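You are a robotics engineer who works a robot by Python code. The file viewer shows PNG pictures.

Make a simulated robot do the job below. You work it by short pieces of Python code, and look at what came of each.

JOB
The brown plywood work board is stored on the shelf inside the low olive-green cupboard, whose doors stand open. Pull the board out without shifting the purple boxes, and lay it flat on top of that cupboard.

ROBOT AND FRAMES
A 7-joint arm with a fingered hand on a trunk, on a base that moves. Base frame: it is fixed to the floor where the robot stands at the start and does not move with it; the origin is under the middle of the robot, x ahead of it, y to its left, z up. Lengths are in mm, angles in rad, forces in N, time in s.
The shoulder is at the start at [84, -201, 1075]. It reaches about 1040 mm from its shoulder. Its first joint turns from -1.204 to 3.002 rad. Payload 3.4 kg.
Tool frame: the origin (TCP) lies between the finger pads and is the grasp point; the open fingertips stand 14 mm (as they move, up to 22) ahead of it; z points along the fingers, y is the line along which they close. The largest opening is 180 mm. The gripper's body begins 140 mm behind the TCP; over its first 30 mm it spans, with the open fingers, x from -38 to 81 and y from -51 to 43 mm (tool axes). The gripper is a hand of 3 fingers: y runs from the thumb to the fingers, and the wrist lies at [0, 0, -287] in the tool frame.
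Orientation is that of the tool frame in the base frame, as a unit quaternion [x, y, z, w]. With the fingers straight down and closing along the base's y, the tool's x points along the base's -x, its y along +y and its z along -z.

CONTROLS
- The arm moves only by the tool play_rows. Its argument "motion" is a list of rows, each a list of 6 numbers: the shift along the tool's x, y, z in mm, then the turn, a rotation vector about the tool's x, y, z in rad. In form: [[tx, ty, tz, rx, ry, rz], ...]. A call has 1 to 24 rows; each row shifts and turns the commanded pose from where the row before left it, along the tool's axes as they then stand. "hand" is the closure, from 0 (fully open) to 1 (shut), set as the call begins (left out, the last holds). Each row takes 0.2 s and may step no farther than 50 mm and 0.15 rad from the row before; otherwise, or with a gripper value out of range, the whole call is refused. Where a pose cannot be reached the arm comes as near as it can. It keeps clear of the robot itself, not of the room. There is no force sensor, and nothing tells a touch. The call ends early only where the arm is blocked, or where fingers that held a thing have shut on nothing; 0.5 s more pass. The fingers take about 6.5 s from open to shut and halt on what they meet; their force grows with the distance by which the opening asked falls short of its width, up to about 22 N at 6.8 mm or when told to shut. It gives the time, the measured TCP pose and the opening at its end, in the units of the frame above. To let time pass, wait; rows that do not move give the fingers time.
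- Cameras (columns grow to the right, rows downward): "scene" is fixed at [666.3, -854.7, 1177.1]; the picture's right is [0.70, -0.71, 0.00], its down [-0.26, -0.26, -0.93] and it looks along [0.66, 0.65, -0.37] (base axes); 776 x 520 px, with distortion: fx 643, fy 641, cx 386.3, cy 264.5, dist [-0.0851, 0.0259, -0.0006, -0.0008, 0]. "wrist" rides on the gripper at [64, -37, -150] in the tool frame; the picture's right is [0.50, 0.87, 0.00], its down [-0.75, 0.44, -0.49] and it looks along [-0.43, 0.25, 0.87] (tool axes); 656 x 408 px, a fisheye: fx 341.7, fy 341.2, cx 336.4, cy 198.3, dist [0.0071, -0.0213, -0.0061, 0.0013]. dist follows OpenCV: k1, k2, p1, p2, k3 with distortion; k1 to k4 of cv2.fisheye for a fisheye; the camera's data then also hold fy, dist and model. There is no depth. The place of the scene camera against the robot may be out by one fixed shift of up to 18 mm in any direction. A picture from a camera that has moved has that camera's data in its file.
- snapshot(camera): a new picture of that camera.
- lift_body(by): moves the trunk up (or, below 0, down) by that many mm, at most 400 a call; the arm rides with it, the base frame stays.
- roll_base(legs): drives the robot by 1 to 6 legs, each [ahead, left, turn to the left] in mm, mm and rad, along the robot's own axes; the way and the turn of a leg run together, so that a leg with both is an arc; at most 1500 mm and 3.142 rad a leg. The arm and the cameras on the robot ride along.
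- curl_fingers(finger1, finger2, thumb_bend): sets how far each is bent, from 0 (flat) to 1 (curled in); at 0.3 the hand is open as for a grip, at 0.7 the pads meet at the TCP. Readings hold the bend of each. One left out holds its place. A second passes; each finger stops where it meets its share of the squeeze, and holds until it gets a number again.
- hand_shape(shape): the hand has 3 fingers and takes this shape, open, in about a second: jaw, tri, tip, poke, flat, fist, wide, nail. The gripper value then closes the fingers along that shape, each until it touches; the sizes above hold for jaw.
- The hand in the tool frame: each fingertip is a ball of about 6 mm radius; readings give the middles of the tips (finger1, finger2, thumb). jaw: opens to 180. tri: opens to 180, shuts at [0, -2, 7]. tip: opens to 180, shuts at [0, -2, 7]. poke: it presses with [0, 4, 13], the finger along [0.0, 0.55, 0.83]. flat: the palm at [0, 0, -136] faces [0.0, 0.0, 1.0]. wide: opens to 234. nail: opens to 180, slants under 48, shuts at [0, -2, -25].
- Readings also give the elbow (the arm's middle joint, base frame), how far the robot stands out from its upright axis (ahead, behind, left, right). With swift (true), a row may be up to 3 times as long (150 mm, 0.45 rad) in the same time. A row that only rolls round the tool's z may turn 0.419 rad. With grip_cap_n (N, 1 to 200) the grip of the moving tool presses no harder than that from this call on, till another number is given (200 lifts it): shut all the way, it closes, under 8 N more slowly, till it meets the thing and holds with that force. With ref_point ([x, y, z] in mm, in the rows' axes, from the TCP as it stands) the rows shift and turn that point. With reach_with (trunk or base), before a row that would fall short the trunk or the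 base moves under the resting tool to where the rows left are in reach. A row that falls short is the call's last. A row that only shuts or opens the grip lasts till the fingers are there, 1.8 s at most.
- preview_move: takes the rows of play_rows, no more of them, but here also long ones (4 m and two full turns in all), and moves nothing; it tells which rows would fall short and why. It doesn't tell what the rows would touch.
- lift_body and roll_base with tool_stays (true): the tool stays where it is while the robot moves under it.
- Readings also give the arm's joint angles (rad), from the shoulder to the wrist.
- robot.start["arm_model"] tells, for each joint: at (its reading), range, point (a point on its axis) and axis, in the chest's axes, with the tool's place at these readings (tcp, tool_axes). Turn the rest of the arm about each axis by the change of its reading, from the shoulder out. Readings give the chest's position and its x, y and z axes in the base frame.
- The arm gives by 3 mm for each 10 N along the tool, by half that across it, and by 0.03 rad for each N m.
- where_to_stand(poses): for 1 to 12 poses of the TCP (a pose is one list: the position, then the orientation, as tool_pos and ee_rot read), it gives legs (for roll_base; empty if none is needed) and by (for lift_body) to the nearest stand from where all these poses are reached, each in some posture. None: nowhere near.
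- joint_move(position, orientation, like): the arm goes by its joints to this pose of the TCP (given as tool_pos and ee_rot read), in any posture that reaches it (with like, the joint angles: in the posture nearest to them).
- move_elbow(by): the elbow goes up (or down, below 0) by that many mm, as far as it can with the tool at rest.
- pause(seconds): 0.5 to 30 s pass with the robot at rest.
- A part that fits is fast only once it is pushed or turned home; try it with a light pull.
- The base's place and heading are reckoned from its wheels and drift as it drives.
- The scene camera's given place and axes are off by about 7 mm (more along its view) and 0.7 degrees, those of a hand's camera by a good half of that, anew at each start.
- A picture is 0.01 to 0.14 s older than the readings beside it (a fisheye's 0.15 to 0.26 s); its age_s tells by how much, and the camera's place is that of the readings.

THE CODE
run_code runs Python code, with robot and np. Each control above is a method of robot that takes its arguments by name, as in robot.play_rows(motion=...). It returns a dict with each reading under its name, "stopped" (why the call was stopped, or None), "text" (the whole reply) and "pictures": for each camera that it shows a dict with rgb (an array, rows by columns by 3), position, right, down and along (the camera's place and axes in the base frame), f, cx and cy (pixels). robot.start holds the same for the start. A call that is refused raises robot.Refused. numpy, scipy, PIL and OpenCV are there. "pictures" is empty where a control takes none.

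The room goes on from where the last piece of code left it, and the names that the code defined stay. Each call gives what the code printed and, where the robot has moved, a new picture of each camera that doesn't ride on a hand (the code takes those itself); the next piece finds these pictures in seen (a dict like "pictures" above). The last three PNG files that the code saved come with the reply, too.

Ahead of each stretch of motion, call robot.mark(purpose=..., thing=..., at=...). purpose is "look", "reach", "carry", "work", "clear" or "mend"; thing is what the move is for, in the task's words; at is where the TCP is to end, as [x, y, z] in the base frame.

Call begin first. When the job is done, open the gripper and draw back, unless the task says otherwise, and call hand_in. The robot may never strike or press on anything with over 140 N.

Request:
begin()

```text
The code runs in /workdir/runs/start0.
clock: 0.0
tool_pos: [404.6, -332.0, 622.6]
ee_rot: [0.0, 1.0, 0.001, 0.001]
opening: 179.9
shape: jaw
bend: [0.3, 0.3, 0.3]
fingertips: [[82.6, 48.1, 7.0], [-82.2, 47.6, 7.3], [0.1, -95.7, 6.1]]
joint angles: [0.302, 1.192, -0.314, 2.079, -2.011, 1.573, 2.155]
elbow: [128.1, -553.9, 926.8]
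trunk travel left (down, up): [-185.0, 357.0]
robot x, y, heading: [1.6, 4.5, 0.001]
stands out: [498.0, 255.0, 236.0, 644.0]
chest position: [67.7, -5.6, 1079.1]
chest axes: [[0.9762, 0.0012, -0.2167], [0.0, 1.0, 0.0055], [0.2167, -0.0054, 0.9762]]
at 0 s; pictures: scene
```

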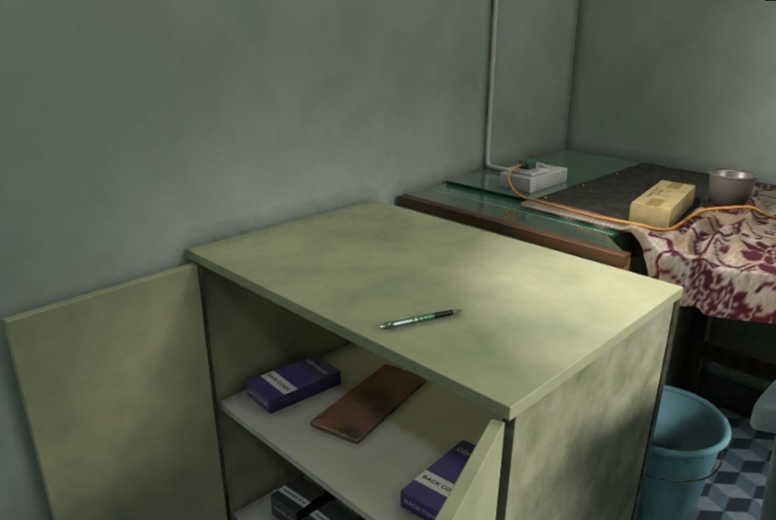

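```python
from PIL import Image
import cv2
s=robot.start
for k,v in s.items():
    if k!='pictures': print(k,v)
sc=s['pictures']['scene']
print({k:v for k,v in sc.items() if k!='rgb'})
Image.fromarray(sc['rgb']).resize((1552,1040),Image.LANCZOS).save('scene.png')
w=robot.snapshot(camera='wrist')
wp=w['pictures']['wrist']
print({k:v for k,v in wp.items() if k!='rgb'})
Image.fromarray(wp['rgb']).resize((1312,816),Image.LANCZOS).save('wrist.png')
```

```text
stopped None
text clock: 0.0
tool_pos: [404.6, -332.0, 622.6]
ee_rot: [0.0, 1.0, 0.001, 0.001]
opening: 179.9
shape: jaw
bend: [0.3, 0.3, 0.3]
fingertips: [[82.6, 48.1, 7.0], [-82.2, 47.6, 7.3], [0.1, -95.7, 6.1]]
joint angles: [0.302, 1.192, -0.314, 2.079, -2.011, 1.573, 2.155]
elbow: [128.1, -553.9, 926.8]
trunk travel left (down, up): [-185.0, 357.0]
robot x, y, heading: [1.6, 4.5, 0.001]
stands out: [498.0, 255.0, 236.0, 644.0]
chest position: [67.7, -5.6, 1079.1]
chest axes: [[0.9762, 0.0012, -0.2167], [0.0, 1.0, 0.0055], [0.2167, -0.0054, 0.9762]]
clock 0.0
tool_pos [404.6, -332.0, 622.6]
ee_rot [0.0, 1.0, 0.001, 0.001]
opening 179.9
shape jaw
bend [0.3, 0.3, 0.3]
fingertips [[82.6, 48.1, 7.0], [-82.2, 47.6, 7.3], [0.1, -95.7, 6.1]]
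joint angles [0.302, 1.192, -0.314, 2.079, -2.011, 1.573, 2.155]
elbow [128.1, -553.9, 926.8]
trunk travel left (down, up) [-185.0, 357.0]
robot x, y, heading [1.6, 4.5, 0.001]
stands out [498.0, 255.0, 236.0, 644.0]
chest position [67.7, -5.6, 1079.1]
chest axes [[0.9762, 0.0012, -0.2167], [0.0, 1.0, 0.0055], [0.2167, -0.0054, 0.9762]]
arm_model {'at': [0.30229, 1.19276, -0.31486, 2.07921, -2.00992, 1.57202, 2.15583], 'range': [[-1.15192, 2.96706], [-0.40143, 2.56563], [-2.56563, 2.56563], [0.03491, 2.51327], [-2.86234, 2.86234], [-2.00713, 2.00713], [-3.00197, 3.00197]], 'point': [[16.6, -120.1, 0.7], [16.5, -195.1, 1.1], [29.2, -302.6, -38.9], [90.7, -549.8, -132.1], [201.8, -511.4, -121.4], [362.9, -322.7, -86.9], [374.9, -323.3, -140.6]], 'axis': [[-0.0012, -1.0, 0.0054], [-0.9538, -0.0005, -0.3004], [0.1098, -0.9314, -0.3471], [0.0294, -0.346, 0.9378], [0.8144, 0.5522, 0.1782], [-0.537, 0.8336, -0.129], [0.2188, -0.0101, -0.9757]], 'slides': [False, False, False, False, False, False, False], 'tcp': [425.8, -325.6, -367.1], 'tool_axes': [[-0.9758, 0.0, -0.2188], [0.0022, 0.9999, -0.0098], [0.2188, -0.0101, -0.9757]]}
{'position': array([ 666.3, -854.7, 1177.1]), 'right': array([ 0.7013, -0.7129,  0.    ]), 'down': array([-0.2624, -0.2581, -0.9298]), 'along': array([ 0.6628,  0.6521, -0.3681]), 'f': 643.0, 'cx': 386.3, 'cy': 264.5, 'fy': 641.0, 'dist': array([-0.0851,  0.0259, -0.0006, -0.0008,  0.    ]), 'model': 'radial', 'age_s': 0.017}
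{'position': array([ 342.2, -368.5,  774.6]), 'right': array([-0.4991,  0.8665,  0.0019]), 'down': array([0.7551, 0.4338, 0.4916]), 'along': array([ 0.4251,  0.2468, -0.8708]), 'f': 341.7, 'cx': 336.4, 'cy': 198.3, 'fy': 341.2, 'dist': array([ 0.0071, -0.0213, -0.0061,  0.0013]), 'model': 'fisheye', 'age_s': 0.189}
at 0 s; pictures: scene.png, wrist.png
```

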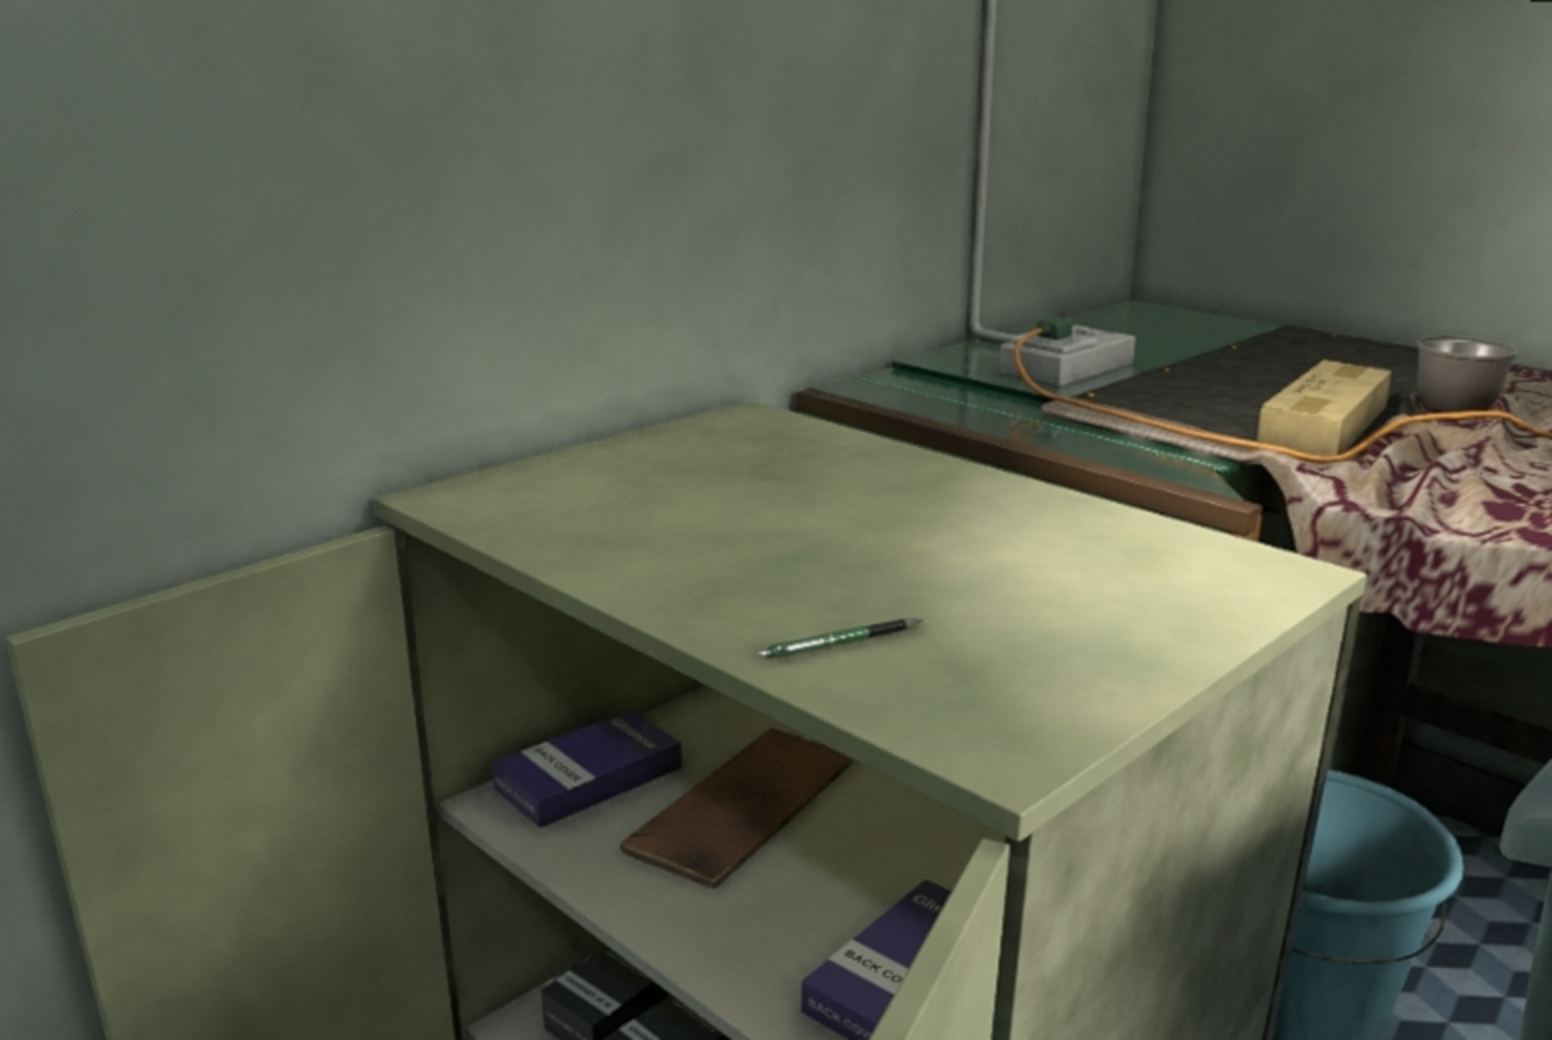

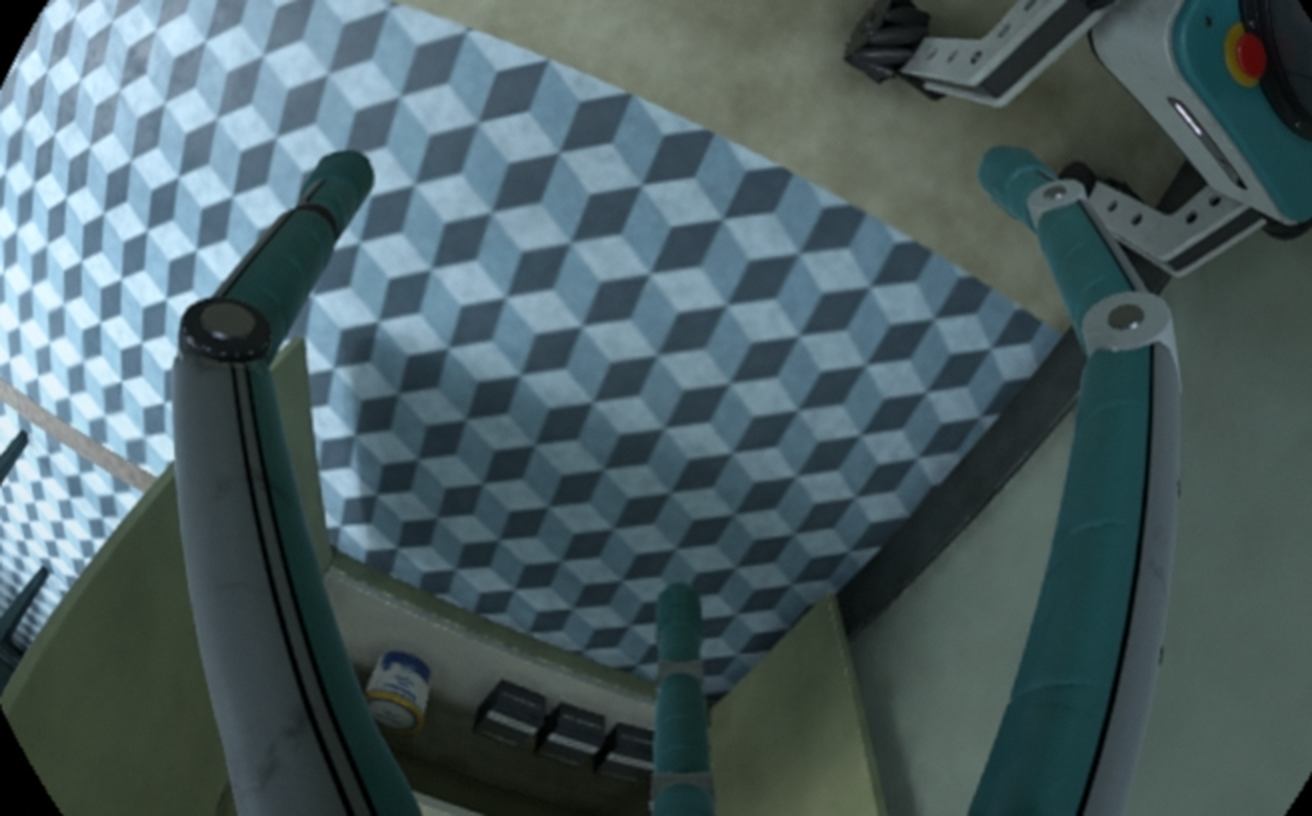

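```python
from scipy.spatial.transform import Rotation as R
np.set_printoptions(precision=3,suppress=True)
def Kof(c): return np.array([[c['f'],0,c['cx']],[0,c['fy'],c['cy']],[0,0,1.]])
def Rof(c): return np.stack([c['right'],c['down'],c['along']],1)
def ray(c,u,v):
    p=np.array([[[u,v]]],float)
    if c['model']=='fisheye': q=cv2.fisheye.undistortPoints(p,Kof(c),np.array(c['dist'],float))
    else: q=cv2.undistortPoints(p,Kof(c),np.array(c['dist'],float))
    d=Rof(c)@np.array([q[0,0,0],q[0,0,1],1]); return d/np.linalg.norm(d)
def hit(c,u,v,val,ax=2):
    d=ray(c,u,v); o=np.array(c['position']); return o+d*(val-o[ax])/d[ax]
def proj(c,P):
    P=np.atleast_2d(np.array(P,float)); Q=(P-c['position'])@Rof(c)
    if c['model']=='fisheye':
        r=np.hypot(Q[:,0],Q[:,1]); th=np.arctan2(r,Q[:,2]); k=c['dist']
        td=th*(1+k[0]*th**2+k[1]*th**4+k[2]*th**6+k[3]*th**8)
        return np.stack([c['cx']+c['f']*td*Q[:,0]/r,c['cy']+c['fy']*td*Q[:,1]/r],1)
    return cv2.projectPoints(Q,np.zeros(3),np.zeros(3),Kof(c),np.array(c['dist'],float))[0][:,0]
def tri(obs):
    A=np.zeros((3,3));b=np.zeros(3)
    for c,u,v in obs:
        d=ray(c,u,v);M=np.eye(3)-np.outer(d,d);A+=M;b+=M@c['position']
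    P=np.linalg.solve(A,b)
    return P,[np.linalg.norm(np.cross(P-c['position'],ray(c,u,v))) for c,u,v in obs]
def crop(c,x0,y0,x1,y1,k,name,gain=1.0,gam=1.0):
    im=c['rgb'][y0:y1,x0:x1].astype(float)/255
    im=np.clip(im*gain,0,1)**gam*255
    im=cv2.resize(im.astype(np.uint8),None,fx=k,fy=k,interpolation=cv2.INTER_CUBIC)
    st=10 if k>=5 else 20
    for x in range((x0//st+1)*st,x1,st):
        X=int((x-x0+.5)*k); cv2.line(im,(X,0),(X,8),(255,255,0),1); cv2.putText(im,str(x),(X-12,20),0,.35,(255,255,0))
    for y in range((y0//st+1)*st,y1,st):
        Y=int((y-y0+.5)*k); cv2.line(im,(0,Y),(8,Y),(255,255,0),1); cv2.putText(im,str(y),(10,Y+4),0,.35,(255,255,0))
    Image.fromarray(im).save(name)
w0=wp
for n,(u,v) in dict(right_foot=(166,275),left_foot=(356,347),wall1=(420,297),wall2=(535,165)).items(): print(n,hit(w0,u,v,0))
for z in (700,750,800,850):
    print(z,[hit(sc,u,v,z) for u,v in [(186.5,250),(510,409),(683,287.5),(373,201)]])
crop(sc,190,320,510,520,5,'a.png',1.6,.8)
crop(w0,0,140,480,408,3,'b.png',1.6,.8)
```

```text
right_foot [1264.003 -498.505    0.   ]
left_foot [1243.215  237.628    0.   ]
wall1 [907.586 277.408   0.   ]
wall2 [352.44  277.293   0.   ]
700 [array([1284.036,  356.923,  700.   ]), array([1274.951, -479.951,  700.   ]), array([1832.293, -490.112,  700.   ]), array([1832.208,  342.565,  700.   ])]
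750 [array([1219.297,  229.945,  750.   ]), array([1211.165, -519.225,  750.   ]), array([1710.097, -528.321,  750.   ]), array([1710.021,  217.092,  750.   ])]
800 [array([1154.559,  102.967,  800.   ]), array([1147.378, -558.498,  800.   ]), array([1587.902, -566.53 ,  800.   ]), array([1587.834,   91.618,  800.   ])]
850 [array([1089.82,  -24.01,  850.  ]), array([1083.592, -597.772,  850.   ]), array([1465.706, -604.739,  850.   ]), array([1465.647,  -33.855,  850.   ])]
at 0 s; pictures: a.png, b.png
```

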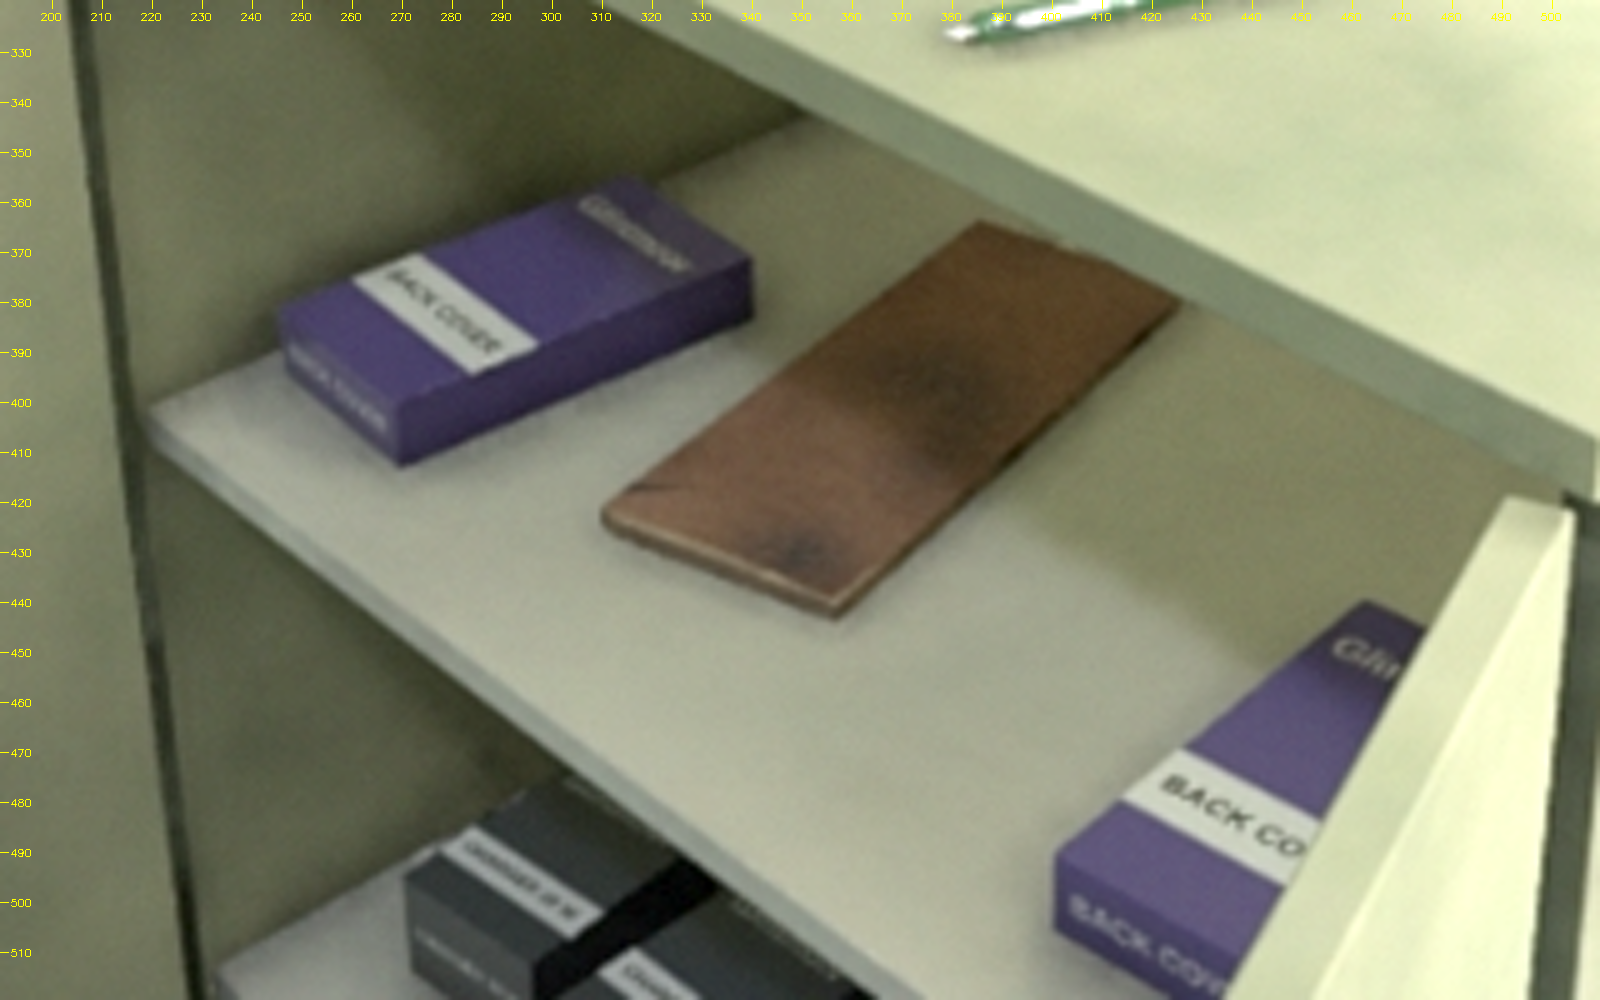

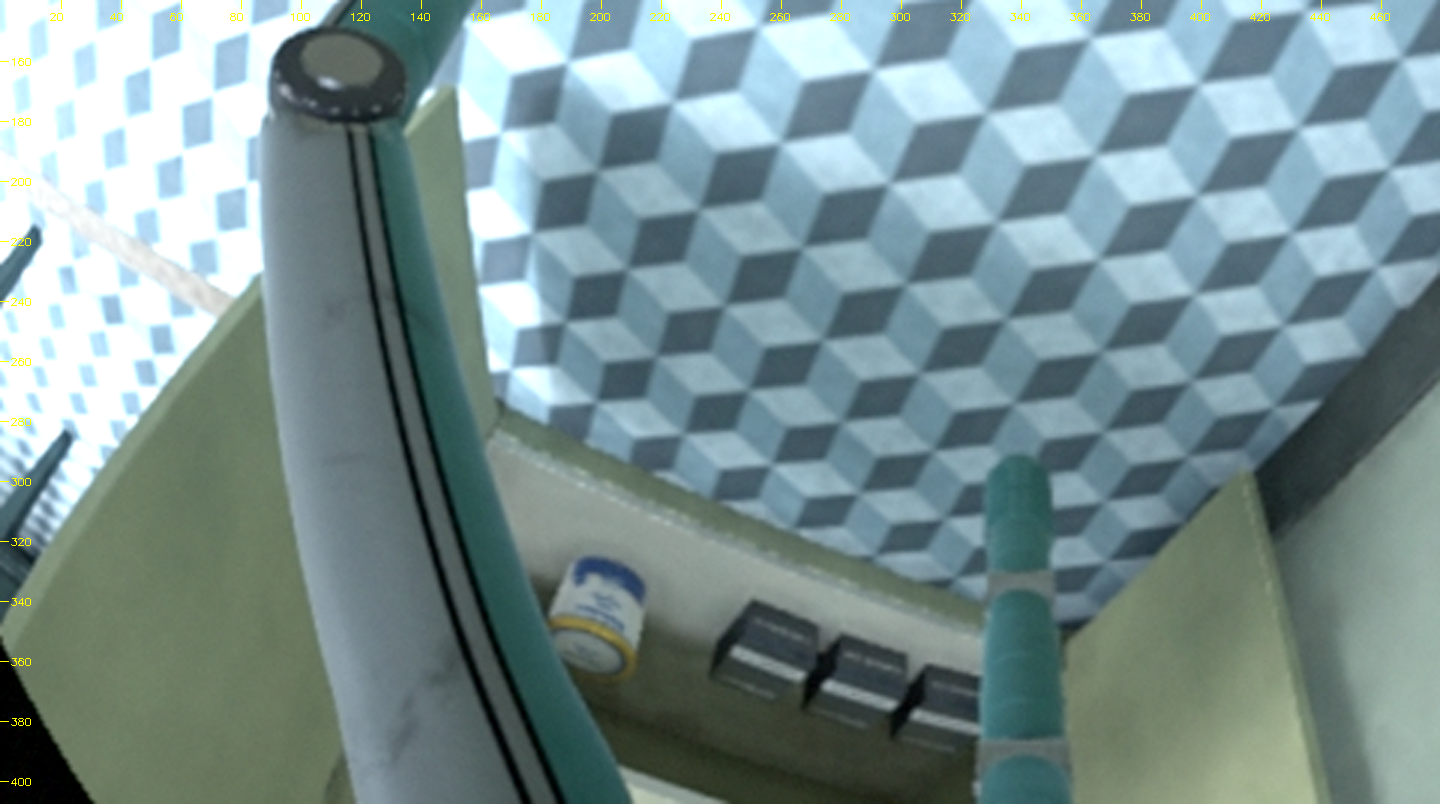

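```python
for zt in (730,740,750):
    A=[hit(sc,u,v,zt) for u,v in [(186.5,250),(510,409),(683,287.5),(373,201)]]
    print('top',A)
    print(' pen',hit(sc,379,326,zt+4),hit(sc,461,311,zt+4))
    print(' underside',hit(sc,509.5,419,A[1][0],0))
    print(' Ldoor',hit(sc,4,320,zt-25),hit(sc,196,264,zt-25),'Rdoor',hit(sc,491,419,zt-25),hit(sc,435,519,zt-25))
for z in (400,420,440,460,480):
    print(z,'edge',hit(sc,219,402,z),hit(sc,372,519,z))
    B=[hit(sc,u,v,z+9) for u,v in [(310,421),(357,440),(426,379),(385.5,363.5)]]
    print('   board',B,np.linalg.norm(B[0]-B[1]),np.linalg.norm(B[0]-B[3]))
print('door feet',hit(w0,151,168,50),hit(w0,415,296,50),hit(w0,163,283,50),hit(w0,356,352,50))
```

```text
top [array([1245.193,  280.737,  730.   ]), array([1236.679, -503.515,  730.   ]), array([1758.976, -513.038,  730.   ]), array([1758.896,  267.281,  730.   ])]
 pen [1276.261 -239.147  734.   ] [1404.004 -294.984  734.   ]
 underside [1236.679 -504.117  715.719]
 Ldoor [886.782 259.621 705.   ] [1249.714  256.34   705.   ] Rdoor [1233.921 -479.267  705.   ] [1054.742 -541.149  705.   ]
top [array([1232.245,  255.341,  740.   ]), array([1223.922, -511.37 ,  740.   ]), array([1734.537, -520.679,  740.   ]), array([1734.459,  242.186,  740.   ])]
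 pen [1262.495 -253.039  744.   ] [1387.355 -307.615  744.   ]
 underside [1223.922 -511.959  726.039]
 Ldoor [882.112 236.018 715.   ] [1237.356  232.806  715.   ] Rdoor [1221.898 -487.22   715.   ] [1046.514 -547.791  715.   ]
top [array([1219.297,  229.945,  750.   ]), array([1211.165, -519.225,  750.   ]), array([1710.097, -528.321,  750.   ]), array([1710.021,  217.092,  750.   ])]
 pen [1248.729 -266.931  754.   ] [1370.706 -320.247  754.   ]
 underside [1211.165 -519.8    736.358]
 Ldoor [877.442 212.414 725.   ] [1224.999  209.272  725.   ] Rdoor [1209.875 -495.172  725.   ] [1038.286 -554.432  725.   ]
400 edge [1241.912  214.23   400.   ] [1233.008 -264.201  400.   ]
   board [array([1328.85 ,   12.752,  409.   ]), array([1353.073,  -99.934,  409.   ]), array([1613.174,  -47.98 ,  409.   ]), array([1598.335,   64.887,  409.   ])] 115.26018187231327 274.4823114087911
420 edge [1227.098  186.719  420.   ] [1218.423 -279.399  420.   ]
   board [array([1311.598,   -9.835,  429.   ]), array([1335.191, -119.587,  429.   ]), array([1588.519,  -68.986,  429.   ]), array([1574.067,   40.943,  429.   ])] 112.25900541423972 267.33526515416816
440 edge [1212.283  159.209  440.   ] [1203.838 -294.596  440.   ]
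   board [array([1294.347,  -32.422,  449.   ]), array([1317.308, -139.24 ,  449.   ]), array([1563.864,  -89.992,  449.   ]), array([1549.798,   16.998,  449.   ])] 109.25782895616624 260.18821889954523
460 edge [1197.469  131.698  460.   ] [1189.253 -309.794  460.   ]
   board [array([1277.095,  -55.009,  469.   ]), array([1299.426, -158.893,  469.   ]), array([1539.209, -110.997,  469.   ]), array([1525.53 ,   -6.946,  469.   ])] 106.2566524980927 253.04117264492223
480 edge [1182.655  104.187  480.   ] [1174.668 -324.991  480.   ]
   board [array([1259.843,  -77.596,  489.   ]), array([1281.544, -178.546,  489.   ]), array([1514.554, -132.003,  489.   ]), array([1501.261,  -30.89 ,  489.   ])] 103.25547604001922 245.8941263902995
door feet [ 855.533 -620.491   50.   ] [874.661 218.322  50.   ] [1248.888 -492.5     50.   ] [1212.212  215.65    50.   ]
at 0 s; pictures: none, as the robot has not moved
```

```python
def pose(r): return np.array(r['tool_pos'],float),R.from_quat(r['ee_rot'])
p0,R0=pose(s)
# wrist camera in the tool frame
ct=dict(w0); ct['position']=R0.inv().apply(w0['position']-p0)
for k in ('right','down','along'): ct[k]=R0.inv().apply(w0[k])
print(ct['position'],ct['right'],ct['down'],ct['along'])
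print('tips px',proj(ct,s['fingertips']))
for n,(u,v) in dict(tip=(172,88),dip=(157,110),pip=(115,166),low=(160,400),lo1=(118,400),lo2=(208,400),a=(88,190),b=(137,190)).items(): print(n,hit(ct,u,v,0,0))
def ori(yaw,pitch,roll):
    # z ahead, pitched down; roll 0: fingers above, thumb below
    base=R.from_matrix(np.array([[0,1,0],[0,0,1],[1,0,0]],float).T)
    return R.from_euler('z',yaw,degrees=True)*R.from_euler('y',pitch,degrees=True)*base*R.from_euler('z',roll,degrees=True)
for ro in (0,60,120):
    o=ori(0,0,ro); print(ro,o.apply(s['fingertips']),o.apply([64,-37,-150]), (R0.inv()*ori(11,30,ro)).as_rotvec())
def P(p,o): return list(map(float,p))+list(map(float,o.as_quat()))
poses=[P([1180,-80,520],ori(11,30,60)),P([1475,-20,430],ori(11,28,60)),P([1270,-60,430],ori(11,28,60)),P([1100,-93,405],ori(11,0,0)),P([1212,-70,405],ori(11,0,0))]
print(robot.where_to_stand(poses=poses))
print(robot.where_to_stand(poses=poses+[P([1000,-110,430],ori(11,0,0))]))
print(robot.where_to_stand(poses=poses+[P([1000,-110,430],ori(11,0,0)),P([1000,-110,780],ori(11,0,0)),P([1200,-50,745],ori(0,0,0))]))
```

```text
[  62.096  -36.196 -152.197] [ 0.499  0.867 -0.001] [-0.756  0.435 -0.489] [-0.423  0.245  0.872]
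tips px [[502.361  85.146]
 [337.01  299.61 ]
 [170.12   84.968]]
tip [  0.    -93.278   3.81 ]
dip [  0.    -85.738 -25.617]
pip [ -0.    -76.158 -72.118]
low [   0.     -36.154 -128.72 ]
lo1 [   0.     -43.157 -132.462]
lo2 [   0.     -27.727 -124.875]
a [  0.    -75.966 -87.093]
b [  0.    -64.974 -77.032]
0 [[  7.   82.6  48.1]
 [  7.3 -82.2  47.6]
 [  6.1   0.1 -95.7]] [-150.   64.  -37.] [-0.867 -0.717  1.242]
60 [[  7.     -0.356  95.584]
 [  7.3   -82.323 -47.387]
 [  6.1    82.929 -47.763]] [-150.      64.043   36.926] [-1.304 -0.22   2.15 ]
120 [[  7.    -82.956  47.484]
 [  7.3    -0.123 -94.987]
 [  6.1    82.829  47.937]] [-150.       0.043   73.926] [ 1.349 -0.502 -2.466]
{'stopped': None, 'text': 'legs: [[600.0, 0.0, 0.0]]\nby: -100.0', 'legs': [[600.0, 0.0, 0.0]], 'by': -100.0, 'pictures': {}}
{'stopped': None, 'text': 'legs: [[600.0, 0.0, 0.0]]\nby: -100.0', 'legs': [[600.0, 0.0, 0.0]], 'by': -100.0, 'pictures': {}}
{'stopped': None, 'text': 'legs: [[525.0, -375.0, 0.0], [0.0, 0.0, 1.047]]\nby: -100.0', 'legs': [[525.0, -375.0, 0.0], [0.0, 0.0, 1.047]], 'by': -100.0, 'pictures': {}}
at 0 s; pictures: scene
```

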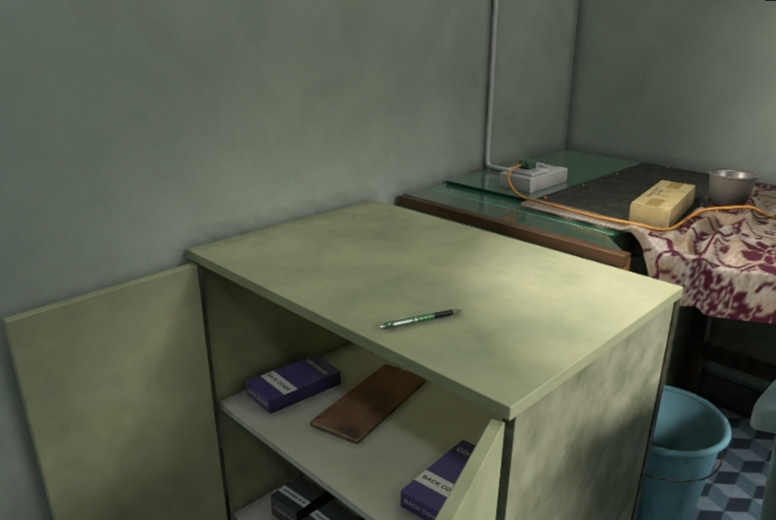

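```python
from scipy.optimize import least_squares
from scipy.spatial.transform import Slerp
am=s['arm_model']; q_at=np.array(am['at']); rng=np.array(am['range']); PT=np.array(am['point']); AX=np.array(am['axis']); AX/=np.linalg.norm(AX,axis=1)[:,None]
TA=np.array(am['tool_axes']).T
def fk(q,cp,cR):
    M=np.eye(3);t=np.zeros(3);pts=[]
    for i in range(7):
        pts.append(M@PT[i]+t)
        Ri=R.from_rotvec(AX[i]*(q[i]-q_at[i])).as_matrix()
        t=t+M@(PT[i]-Ri@PT[i]); M=M@Ri
    return cp+cR@(M@np.array(am['tcp'])+t),R.from_matrix(cR@M@TA),cp+np.array(pts)@cR.T
def chest(r): return np.array(r['chest position']),np.array(r['chest axes']).T
print(fk(q_at,*chest(s)))
def ik(p,o,q0,cp,cR):
    def f(q):
        a,b,_=fk(q,cp,cR); return np.r_[a-p,300*(b*o.inv()).as_rotvec(),2*(q-q0), 10*np.maximum(0,0.3-np.minimum(q-rng[:,0],rng[:,1]-q))]
    x=least_squares(f,np.clip(q0,rng[:,0]+.01,rng[:,1]-.01),bounds=(rng[:,0],rng[:,1])); return x.x,np.linalg.norm(x.fun[:6])
def sim(way,cp,cR,q):
    p,o,_=fk(q,cp,cR)
    for p1,o1 in way:
        sl=Slerp([0,1],R.concatenate([o,o1])); em=0
        for t in np.linspace(0,1,7)[1:]:
            q,e=ik(p+(np.array(p1)-p)*t,sl(t),q,cp,cR); em=max(em,e)
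        p,o=np.array(p1,float),o1; pts=fk(q,cp,cR)[2]
        print(p1,'err %.1f'%em,q.round(2),'elb',pts[3].round(),'wr',pts[5].round())
way=[([1180,-80,520],ori(11,30,60)),([1475,-20,430],ori(11,28,60)),([1270,-60,430],ori(11,28,60)),([1100,-93,405],ori(11,0,0)),([1212,-70,405],ori(11,0,0)),([1000,-110,430],ori(11,0,0))]
cp0,cR0=chest(s)
for dx,dz in ((500,-150),(560,-120)):
    print(dx,dz); sim(way,cp0+[dx,-20,dz],cR0,q_at)
```

```text
(array([ 403.815, -328.707,  626.675]), Rotation.from_matrix(array([[-1.   ,  0.   ,  0.002],
                            [ 0.   ,  1.   , -0.005],
                            [-0.002, -0.005, -1.   ]])), array([[  84.057, -125.684, 1075.526],
       [  84.046, -200.686, 1075.525],
       [  87.775, -307.955, 1033.134],
       [ 127.615, -554.578,  927.465],
       [ 238.39 , -516.102,  914.047],
       [ 403.132, -327.395,  913.853],
       [ 403.209, -327.691,  858.827]]))
500 -150
[1180, -80, 520] err 67.6 [ 0.1  -0.4   0.31  1.82 -2.46  0.74  3.  ] elb [574. -79. 566.] wr [ 920. -168.  594.]
[1475, -20, 430] err 62.1 [ 1.11 -0.19  0.28  0.19 -2.34  0.03  2.98] elb [ 899. -156.  712.] wr [1218.  -69.  574.]
[1270, -60, 430] err 26.6 [ 0.35 -0.4   0.37  1.38 -2.54  0.52  3.  ] elb [662. -81. 574.] wr [1017. -125.  537.]
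[1100, -93, 405] err 0.5 [ 0.03  0.31 -0.45  1.43 -2.44 -0.49  2.7 ] elb [ 544. -324.  556.] wr [ 818. -148.  405.]
[1212, -70, 405] err 0.0 [ 0.33  0.25 -0.54  1.15 -2.36 -0.48  2.71] elb [ 654. -298.  554.] wr [ 930. -125.  405.]
[1000, -110, 430] err 0.0 [-0.19  0.43 -0.48  1.65 -2.31 -0.59  2.57] elb [ 469. -368.  588.] wr [ 718. -165.  430.]
560 -120
[1180, -80, 520] err 53.4 [-0.09 -0.4   0.24  1.91 -2.42  0.66  3.  ] elb [568. -77. 605.] wr [ 918. -157.  608.]
[1475, -20, 430] err 51.1 [ 0.87 -0.37  0.65  0.6  -2.56  0.2   2.78] elb [888. -99. 682.] wr [1226.  -68.  565.]
[1270, -60, 430] err 18.0 [ 0.18 -0.4   0.3   1.49 -2.49  0.49  3.  ] elb [664. -79. 597.] wr [1017. -119.  546.]
[1100, -93, 405] err 0.2 [-0.04  0.35 -0.53  1.4  -2.41 -0.64  2.69] elb [ 579. -337.  593.] wr [ 818. -148.  405.]
[1212, -70, 405] err 0.0 [ 0.23  0.27 -0.58  1.18 -2.36 -0.58  2.71] elb [ 676. -307.  580.] wr [ 930. -125.  405.]
[1000, -110, 430] err 0.0 [-0.25  0.46 -0.56  1.58 -2.34 -0.75  2.6 ] elb [ 510. -378.  629.] wr [ 718. -165.  430.]
at 0 s; pictures: none, as the robot has not moved
```

```python
way=[([1180,-80,520],ori(11,30,180)),([1475,-20,440],ori(11,30,180)),([1270,-60,440],ori(11,30,180)),([1100,-93,405],ori(11,0,180)),([1212,-70,405],ori(11,0,180)),([1000,-110,430],ori(11,0,180))]
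for dx,dy,dz in ((500,-20,-150),(540,-20,-120),(500,-100,-150)):
    print(dx,dy,dz); sim(way,cp0+[dx,dy,dz],cR0,q_at)
print(robot.where_to_stand(poses=[P(*w) for w in way]))
print(robot.where_to_stand(poses=[P([1000,-110,780],ori(11,0,180)),P([1200,-50,745],ori(11,0,180)),P([1450,-30,780],ori(11,30,180))]))
```

```text
500 -20 -150
[1180, -80, 520] err 20.0 [ 2.08  0.11 -2.57  1.98 -2.86  1.14  2.46] elb [ 960. -247. 1009.] wr [ 939. -106.  677.]
[1475, -20, 440] err 17.8 [ 1.25 -0.06 -0.76  0.17 -2.54  0.12  0.06] elb [ 925. -174.  751.] wr [1226.  -67.  586.]
[1270, -60, 440] err 25.2 [ 1.86  0.04 -2.57  1.52 -2.86  0.9   2.38] elb [ 970. -220.  929.] wr [1033.  -82.  601.]
[1100, -93, 405] err 134.7 [ 1.59 -0.17 -2.57  1.73 -2.86  1.85  2.62] elb [ 948. -140.  826.] wr [821. -10. 514.]
[1212, -70, 405] err 133.8 [ 1.62 -0.16 -2.57  1.45 -2.86  1.54  2.54] elb [ 952. -142.  838.] wr [934.   3. 508.]
[1000, -110, 430] err 135.5 [ 1.6  -0.16 -2.57  1.97 -2.86  2.01  2.67] elb [ 949. -142.  828.] wr [747. -37. 548.]
540 -20 -120
[1180, -80, 520] err 27.6 [ 2.    0.07 -2.57  2.02 -2.86  1.27  2.5 ] elb [1006. -231. 1010.] wr [940. -97. 682.]
[1475, -20, 440] err 26.0 [ 1.5  -0.07 -2.33  0.52 -2.77  0.3   1.92] elb [ 984. -170.  826.] wr [1231.  -67.  584.]
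[1270, -60, 440] err 34.0 [ 1.81  0.02 -2.57  1.57 -2.86  1.    2.4 ] elb [1010. -212.  939.] wr [1035.  -73.  607.]
[1100, -93, 405] err 144.2 [ 1.51 -0.18 -2.57  1.71 -2.86  1.91  2.63] elb [ 977. -133.  825.] wr [826.  -3. 524.]
[1212, -70, 405] err 142.9 [ 1.56 -0.18 -2.57  1.46 -2.86  1.61  2.55] elb [ 984. -136.  844.] wr [936.  10. 517.]
[1000, -110, 430] err 150.6 [ 1.51 -0.17 -2.57  1.94 -2.86  2.01  2.66] elb [ 979. -138.  829.] wr [764. -30. 560.]
500 -100 -150
[1180, -80, 520] err 0.3 [ 1.97  0.09 -2.42  1.9  -2.86  1.2   2.34] elb [ 967. -314.  972.] wr [ 936. -127.  664.]
[1475, -20, 440] err 23.5 [ 1.33 -0.19 -1.    0.13 -2.86  0.18  0.64] elb [ 926. -203.  775.] wr [1211.  -77.  593.]
[1270, -60, 440] err 2.0 [ 1.82 -0.09 -2.57  1.43 -2.86  0.93  2.43] elb [ 966. -248.  911.] wr [1026. -105.  585.]
[1100, -93, 405] err 109.5 [ 1.56 -0.28 -2.57  1.63 -2.86  1.82  2.59] elb [ 934. -178.  819.] wr [816. -46. 504.]
[1212, -70, 405] err 108.9 [ 1.59 -0.27 -2.57  1.34 -2.86  1.51  2.51] elb [ 938. -181.  827.] wr [929. -28. 500.]
[1000, -110, 430] err 106.2 [ 1.56 -0.29 -2.57  1.87 -2.86  2.01  2.65] elb [ 932. -174.  817.] wr [737. -72. 531.]
{'stopped': None, 'text': 'legs: [[600.0, 0.0, 0.0]]\nby: -100.0', 'legs': [[600.0, 0.0, 0.0]], 'by': -100.0, 'pictures': {}}
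{'stopped': None, 'text': 'legs: [[525.0, -75.0, 0.0]]\nby: -100.0', 'legs': [[525.0, -75.0, 0.0]], 'by': -100.0, 'pictures': {}}
at 0 s; pictures: scene
```

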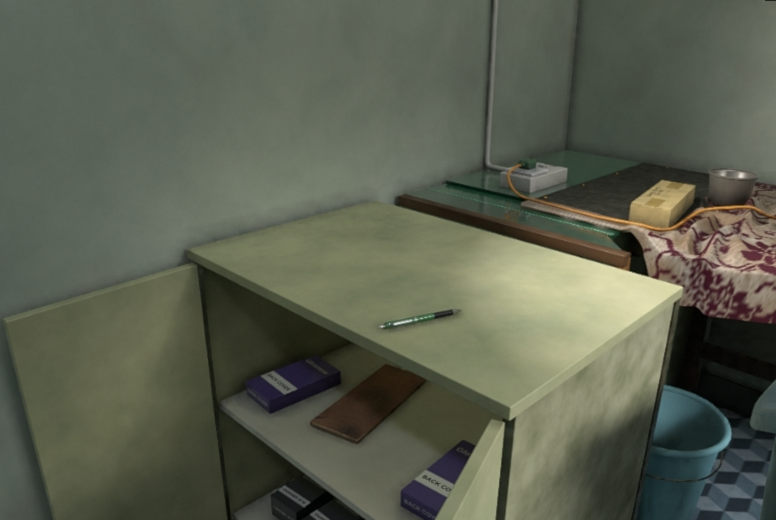

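```python
def wrap(a): return (a+np.pi)%(2*np.pi)-np.pi
def ik_j2(p,o,j2,cp,cR):
    def f(q):
        a,b,_=fk(q,cp,cR); return np.r_[a-p,300*(b*o.inv()).as_rotvec(),100*(q[1]-j2)]
    best=None
    for j5,j7 in ((0,0),(-1.5,-1.5),(-1.5,1.5),(0,3)):
        x=least_squares(f,[.3,j2,-.5,1.3,j5,-.5,j7],bounds=([-1.15,-.4,-1.57,.03,-9,-2,-9],[2.9,2.5,1.5,2.6,9,0,9]),max_nfev=60)
        if best is None or x.cost<best.cost: best=x
        if best.cost<.1: break
    q=best.x; q[4]=wrap(q[4]); q[6]=wrap(q[6]); return q,np.sqrt(2*best.cost)
keys=[([1230,-65,520],(11,30)),([1475,-20,440],(11,30)),([1270,-60,440],(11,30)),([1100,-93,405],(11,0)),([1212,-70,405],(11,0)),([1000,-110,430],(11,0))]
for off in ([560,-20,-150],[560,-100,-150]):
  cp=cp0+off; print(off)
  for p,(y,pi) in keys:
    for j2 in (0.1,.35,.7):
        q,e=ik_j2(np.array(p,float),ori(y,pi,180),j2,cp,cR0)
        print(p,pi,'e%.0f'%e,q.round(2),fk(q,cp,cR0)[2][3].round())
```

```text
[560, -20, -150]
[1230, -65, 520] 30 e0 [ 0.22  0.1  -0.55  1.99 -0.32 -0.97 -2.7 ] [ 672. -242.  541.]
[1230, -65, 520] 30 e0 [ 0.35  0.35 -0.77  1.99 -0.33 -1.01 -2.35] [ 717. -332.  563.]
[1230, -65, 520] 30 e0 [ 0.89  0.7  -1.46  1.99 -0.3  -1.11 -1.66] [ 844. -444.  683.]
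[1475, -20, 440] 30 e0 [ 0.96  0.1  -1.04  0.85 -0.26 -0.48 -2.  ] [ 916. -232.  652.]
[1475, -20, 440] 30 e13 [ 1.16  0.23 -1.57  0.9  -0.19 -0.5  -1.52] [ 954. -277.  702.]
[1475, -20, 440] 30 e46 [ 1.16  0.27 -1.57  0.97 -0.18 -0.51 -1.53] [ 952. -294.  704.]
[1270, -60, 440] 30 e0 [ 0.27  0.1  -0.55  1.69 -0.37 -0.73 -2.58] [ 694. -242.  543.]
[1270, -60, 440] 30 e0 [ 0.43  0.35 -0.85  1.68 -0.42 -0.79 -2.16] [ 743. -330.  569.]
[1270, -60, 440] 30 e8 [ 0.94  0.62 -1.57  1.69 -0.39 -0.93 -1.48] [ 863. -419.  677.]
[1100, -93, 405] 0 e0 [-0.22  0.1  -0.12  1.67  3.02 -0.35  0.15] [ 510. -255.  565.]
[1100, -93, 405] 0 e0 [-0.09  0.35 -0.47  1.51 -2.4  -0.56 -0.49] [ 561. -339.  567.]
[1100, -93, 405] 0 e5 [ 0.53  0.65 -1.57  1.46 -1.48 -1.21 -0.79] [ 744. -429.  616.]
[1212, -70, 405] 0 e0 [ 0.07  0.1  -0.21  1.43 -3.05 -0.31 -0.02] [ 620. -252.  542.]
[1212, -70, 405] 0 e0 [ 0.25  0.35 -0.71  1.27 -2.1  -0.61 -0.62] [ 683. -333.  558.]
[1212, -70, 405] 0 e17 [ 0.7   0.54 -1.57  1.27 -1.39 -1.07 -0.73] [ 805. -392.  619.]
[1000, -110, 430] 0 e0 [-0.5   0.1  -0.06  1.88  2.94 -0.42  0.22] [ 418. -257.  614.]
[1000, -110, 430] 0 e0 [-0.39  0.35 -0.33  1.74 -2.6  -0.56 -0.38] [ 461. -343.  608.]
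[1000, -110, 430] 0 e0 [ 0.03  0.7  -1.09  1.65 -1.83 -1.05 -0.83] [ 601. -447.  616.]
[560, -100, -150]
[1230, -65, 520] 30 e0 [ 0.34  0.1  -0.77  1.87 -0.47 -1.03 -2.44] [ 714. -317.  546.]
[1230, -65, 520] 30 e0 [ 0.58  0.35 -1.1   1.89 -0.4  -1.14 -2.05] [ 792. -406.  585.]
[1230, -65, 520] 30 e18 [ 0.98  0.53 -1.57  1.92 -0.28 -1.22 -1.62] [ 886. -468.  675.]
[1475, -20, 440] 30 e8 [ 1.16  0.03 -1.57  0.71 -0.18 -0.52 -1.52] [ 957. -280.  700.]
[1475, -20, 440] 30 e30 [ 1.16  0.07 -1.57  0.79 -0.18 -0.54 -1.53] [ 957. -297.  700.]
[1475, -20, 440] 30 e62 [ 1.16  0.13 -1.57  0.87 -0.17 -0.55 -1.54] [ 957. -317.  700.]
[1270, -60, 440] 30 e0 [ 0.39  0.1  -0.78  1.57 -0.53 -0.81 -2.27] [ 735. -317.  551.]
[1270, -60, 440] 30 e0 [ 0.69  0.35 -1.23  1.59 -0.45 -0.95 -1.81] [ 822. -404.  599.]
[1270, -60, 440] 30 e26 [ 0.94  0.46 -1.57  1.62 -0.37 -1.01 -1.52] [ 881. -441.  655.]
[1100, -93, 405] 0 e0 [-0.13  0.1  -0.37  1.5  -2.72 -0.47 -0.42] [ 543. -328.  554.]
[1100, -93, 405] 0 e0 [ 0.11  0.35 -0.88  1.4  -1.98 -0.8  -0.83] [ 627. -409.  555.]
[1100, -93, 405] 0 e21 [ 0.53  0.5  -1.57  1.41 -1.45 -1.21 -0.9 ] [ 752. -457.  589.]
[1212, -70, 405] 0 e0 [ 0.19  0.1  -0.52  1.22 -2.41 -0.5  -0.59] [ 664. -323.  541.]
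[1212, -70, 405] 0 e0 [ 0.64  0.35 -1.46  1.16 -1.43 -1.05 -0.82] [ 799. -403.  587.]
[1212, -70, 405] 0 e32 [ 0.7   0.4  -1.57  1.22 -1.34 -1.08 -0.83] [ 814. -419.  600.]
[1000, -110, 430] 0 e0 [-0.41  0.1  -0.29  1.74 -2.93 -0.48 -0.28] [ 443. -330.  597.]
[1000, -110, 430] 0 e0 [-0.22  0.35 -0.66  1.63 -2.25 -0.73 -0.77] [ 510. -414.  582.]
[1000, -110, 430] 0 e12 [ 0.36  0.59 -1.57  1.6  -1.55 -1.32 -0.99] [ 693. -488.  592.]
at 0 s; pictures: none, as the robot has not moved
```

```python
robot.mark(purpose='reach',thing='brown plywood work board',at=[1160,-80,530])
r=robot.lift_body(by=-140); print(r['text'])
cp,cR=chest(r); qn=np.array(r['joint angles'])
for off in ([500,-20,0],[540,-20,0]):
  print(off)
  for p,(y,pi) in [([1160,-80,530],(11,30))]+keys[1:]:
    for j2 in (.2,.45):
        q,e=ik_j2(np.array(p,float),ori(y,pi,180),j2,cp+off,cR)
        print(p,pi,'e%.0f'%e,q.round(2),fk(q,cp+off,cR)[2][3].round())
```

```text
clock: 2.4
tool_pos: [404.9, -332.3, 484.4]
ee_rot: [0.001, 1.0, 0.001, 0.0]
opening: 179.9
shape: jaw
bend: [0.3, 0.3, 0.3]
fingertips: [[82.6, 48.1, 7.0], [-82.2, 47.6, 7.3], [0.1, -95.7, 6.1]]
joint angles: [0.147, 1.449, -0.086, 2.267, -1.948, 1.326, 2.3]
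elbow: [170.9, -584.2, 874.4]
trunk travel left (down, up): [-45.0, 497.0]
robot x, y, heading: [1.7, 4.5, 0.001]
stands out: [526.0, 255.0, 236.0, 665.0]
chest position: [144.7, -4.2, 936.7]
chest axes: [[0.8813, 0.0027, -0.4725], [0.0, 1.0, 0.0057], [0.4725, -0.005, 0.8813]]
[500, -20, 0]
[1160, -80, 530] 30 e0 [ 0.3   0.2  -0.59  2.2  -0.41 -0.98 -2.63] [ 613. -278.  550.]
[1160, -80, 530] 30 e0 [ 0.44  0.45 -0.79  2.2  -0.45 -1.05 -2.29] [ 666. -366.  572.]
[1475, -20, 440] 30 e0 [ 1.28  0.2  -1.27  0.94 -0.24 -0.53 -1.78] [ 940. -265.  667.]
[1475, -20, 440] 30 e19 [ 1.42  0.27 -1.57  0.99 -0.21 -0.55 -1.51] [ 964. -292.  702.]
[1270, -60, 440] 30 e0 [ 0.55  0.2  -0.64  1.72 -0.41 -0.75 -2.42] [ 709. -277.  550.]
[1270, -60, 440] 30 e0 [ 0.76  0.45 -0.98  1.71 -0.45 -0.83 -1.98] [ 771. -362.  588.]
[1100, -93, 405] 0 e0 [ 0.06  0.2  -0.23  1.61 -2.9  -0.43 -0.14] [ 530. -289.  572.]
[1100, -93, 405] 0 e0 [ 0.24  0.45 -0.66  1.49 -2.17 -0.7  -0.63] [ 596. -369.  579.]
[1212, -70, 405] 0 e0 [ 0.36  0.2  -0.36  1.37 -2.64 -0.41 -0.32] [ 641. -284.  549.]
[1212, -70, 405] 0 e0 [ 0.62  0.45 -0.98  1.27 -1.83 -0.78 -0.71] [ 726. -362.  576.]
[1000, -110, 430] 0 e0 [-0.22  0.2  -0.15  1.82 -3.03 -0.49 -0.04] [ 438. -291.  621.]
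[1000, -110, 430] 0 e0 [-0.08  0.45 -0.47  1.7  -2.39 -0.68 -0.53] [ 493. -374.  616.]
[540, -20, 0]
[1160, -80, 530] 30 e0 [ 0.18  0.2  -0.61  2.27 -0.48 -0.96 -2.63] [ 610. -278.  558.]
[1160, -80, 530] 30 e0 [ 0.33  0.45 -0.79  2.26 -0.54 -1.05 -2.3 ] [ 666. -366.  573.]
[1475, -20, 440] 30 e0 [ 1.1   0.2  -1.02  1.13 -0.3  -0.62 -2.01] [ 934. -268.  626.]
[1475, -20, 440] 30 e11 [ 1.38  0.35 -1.57  1.16 -0.24 -0.66 -1.5 ] [ 990. -319.  695.]
[1270, -60, 440] 30 e0 [ 0.45  0.2  -0.63  1.81 -0.47 -0.76 -2.43] [ 710. -277.  547.]
[1270, -60, 440] 30 e0 [ 0.64  0.45 -0.94  1.8  -0.51 -0.85 -2.02] [ 773. -363.  578.]
[1100, -93, 405] 0 e0 [-0.03  0.2  -0.22  1.65 -2.92 -0.47 -0.14] [ 538. -289.  585.]
[1100, -93, 405] 0 e0 [ 0.14  0.45 -0.63  1.54 -2.24 -0.72 -0.61] [ 603. -370.  587.]
[1212, -70, 405] 0 e0 [ 0.26  0.2  -0.34  1.45 -2.68 -0.42 -0.31] [ 643. -285.  553.]
[1212, -70, 405] 0 e0 [ 0.5   0.45 -0.89  1.35 -1.92 -0.77 -0.72] [ 724. -364.  572.]
[1000, -110, 430] 0 e0 [-0.31  0.2  -0.14  1.83 -3.04 -0.56 -0.05] [ 452. -291.  641.]
[1000, -110, 430] 0 e0 [-0.17  0.45 -0.46  1.72 -2.45 -0.74 -0.51] [ 507. -374.  632.]
at 2 s; pictures: scene
```

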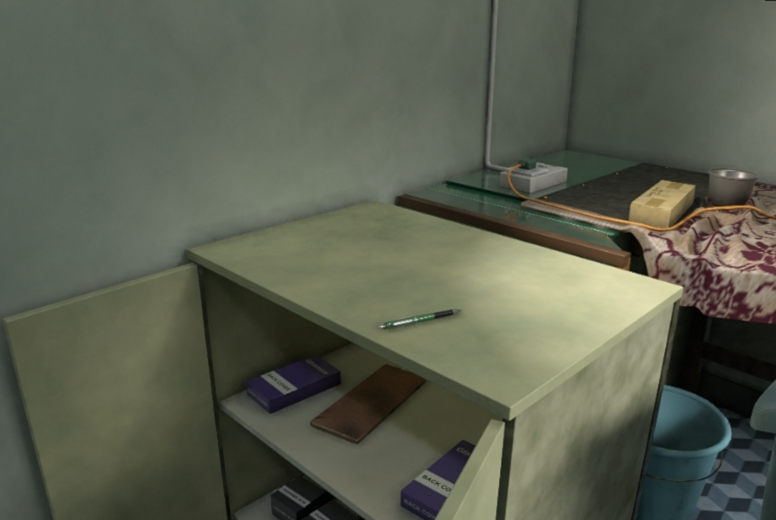

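```python
pt=np.array([690,-50,530.]); ot=ori(11,30,180)
q,e=ik_j2(pt,ot,.5,cp,cR); print(q,e)
for t in np.linspace(0,1,6): print(fk(qn+(q-qn)*t,cp,cR)[0])
try:
    r=robot.joint_move(position=pt.tolist(),orientation=ot.as_quat().tolist(),like=q.tolist()); print(r['text'])
    w1=robot.snapshot(camera='wrist')['pictures']['wrist']; crop(w1,0,0,656,408,2,'w.png',1.3,.8)
except robot.Refused as ex: print(ex)
```

```text
[ 0.597  0.5   -0.898  2.129 -0.412 -1.083 -2.18 ] 9.890389645957645e-13
[ 404.602 -327.336  485.646]
[ 449.823 -129.633  527.272]
[541.084 -36.843 637.959]
[642.051 -49.694 697.493]
[704.858 -79.412 646.761]
[690. -50. 530.]
clock: 8.4
tool_pos: [689.7, -50.3, 528.8]
ee_rot: [0.667, -0.55, 0.319, -0.387]
opening: 179.9
shape: jaw
bend: [0.3, 0.3, 0.3]
fingertips: [[82.6, 48.1, 7.0], [-82.2, 47.6, 7.3], [0.1, -95.7, 6.1]]
joint angles: [0.614, 0.508, -0.925, 2.129, -0.428, -1.093, -2.155]
elbow: [221.7, -364.6, 584.5]
trunk travel left (down, up): [-45.0, 497.0]
robot x, y, heading: [1.6, 4.5, 0.001]
stands out: [753.0, 255.0, 236.0, 448.0]
chest position: [146.2, -3.6, 937.3]
chest axes: [[0.8802, 0.0016, -0.4746], [0.0, 1.0, 0.0034], [0.4746, -0.003, 0.8802]]
at 8 s; pictures: scene, w.png
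```

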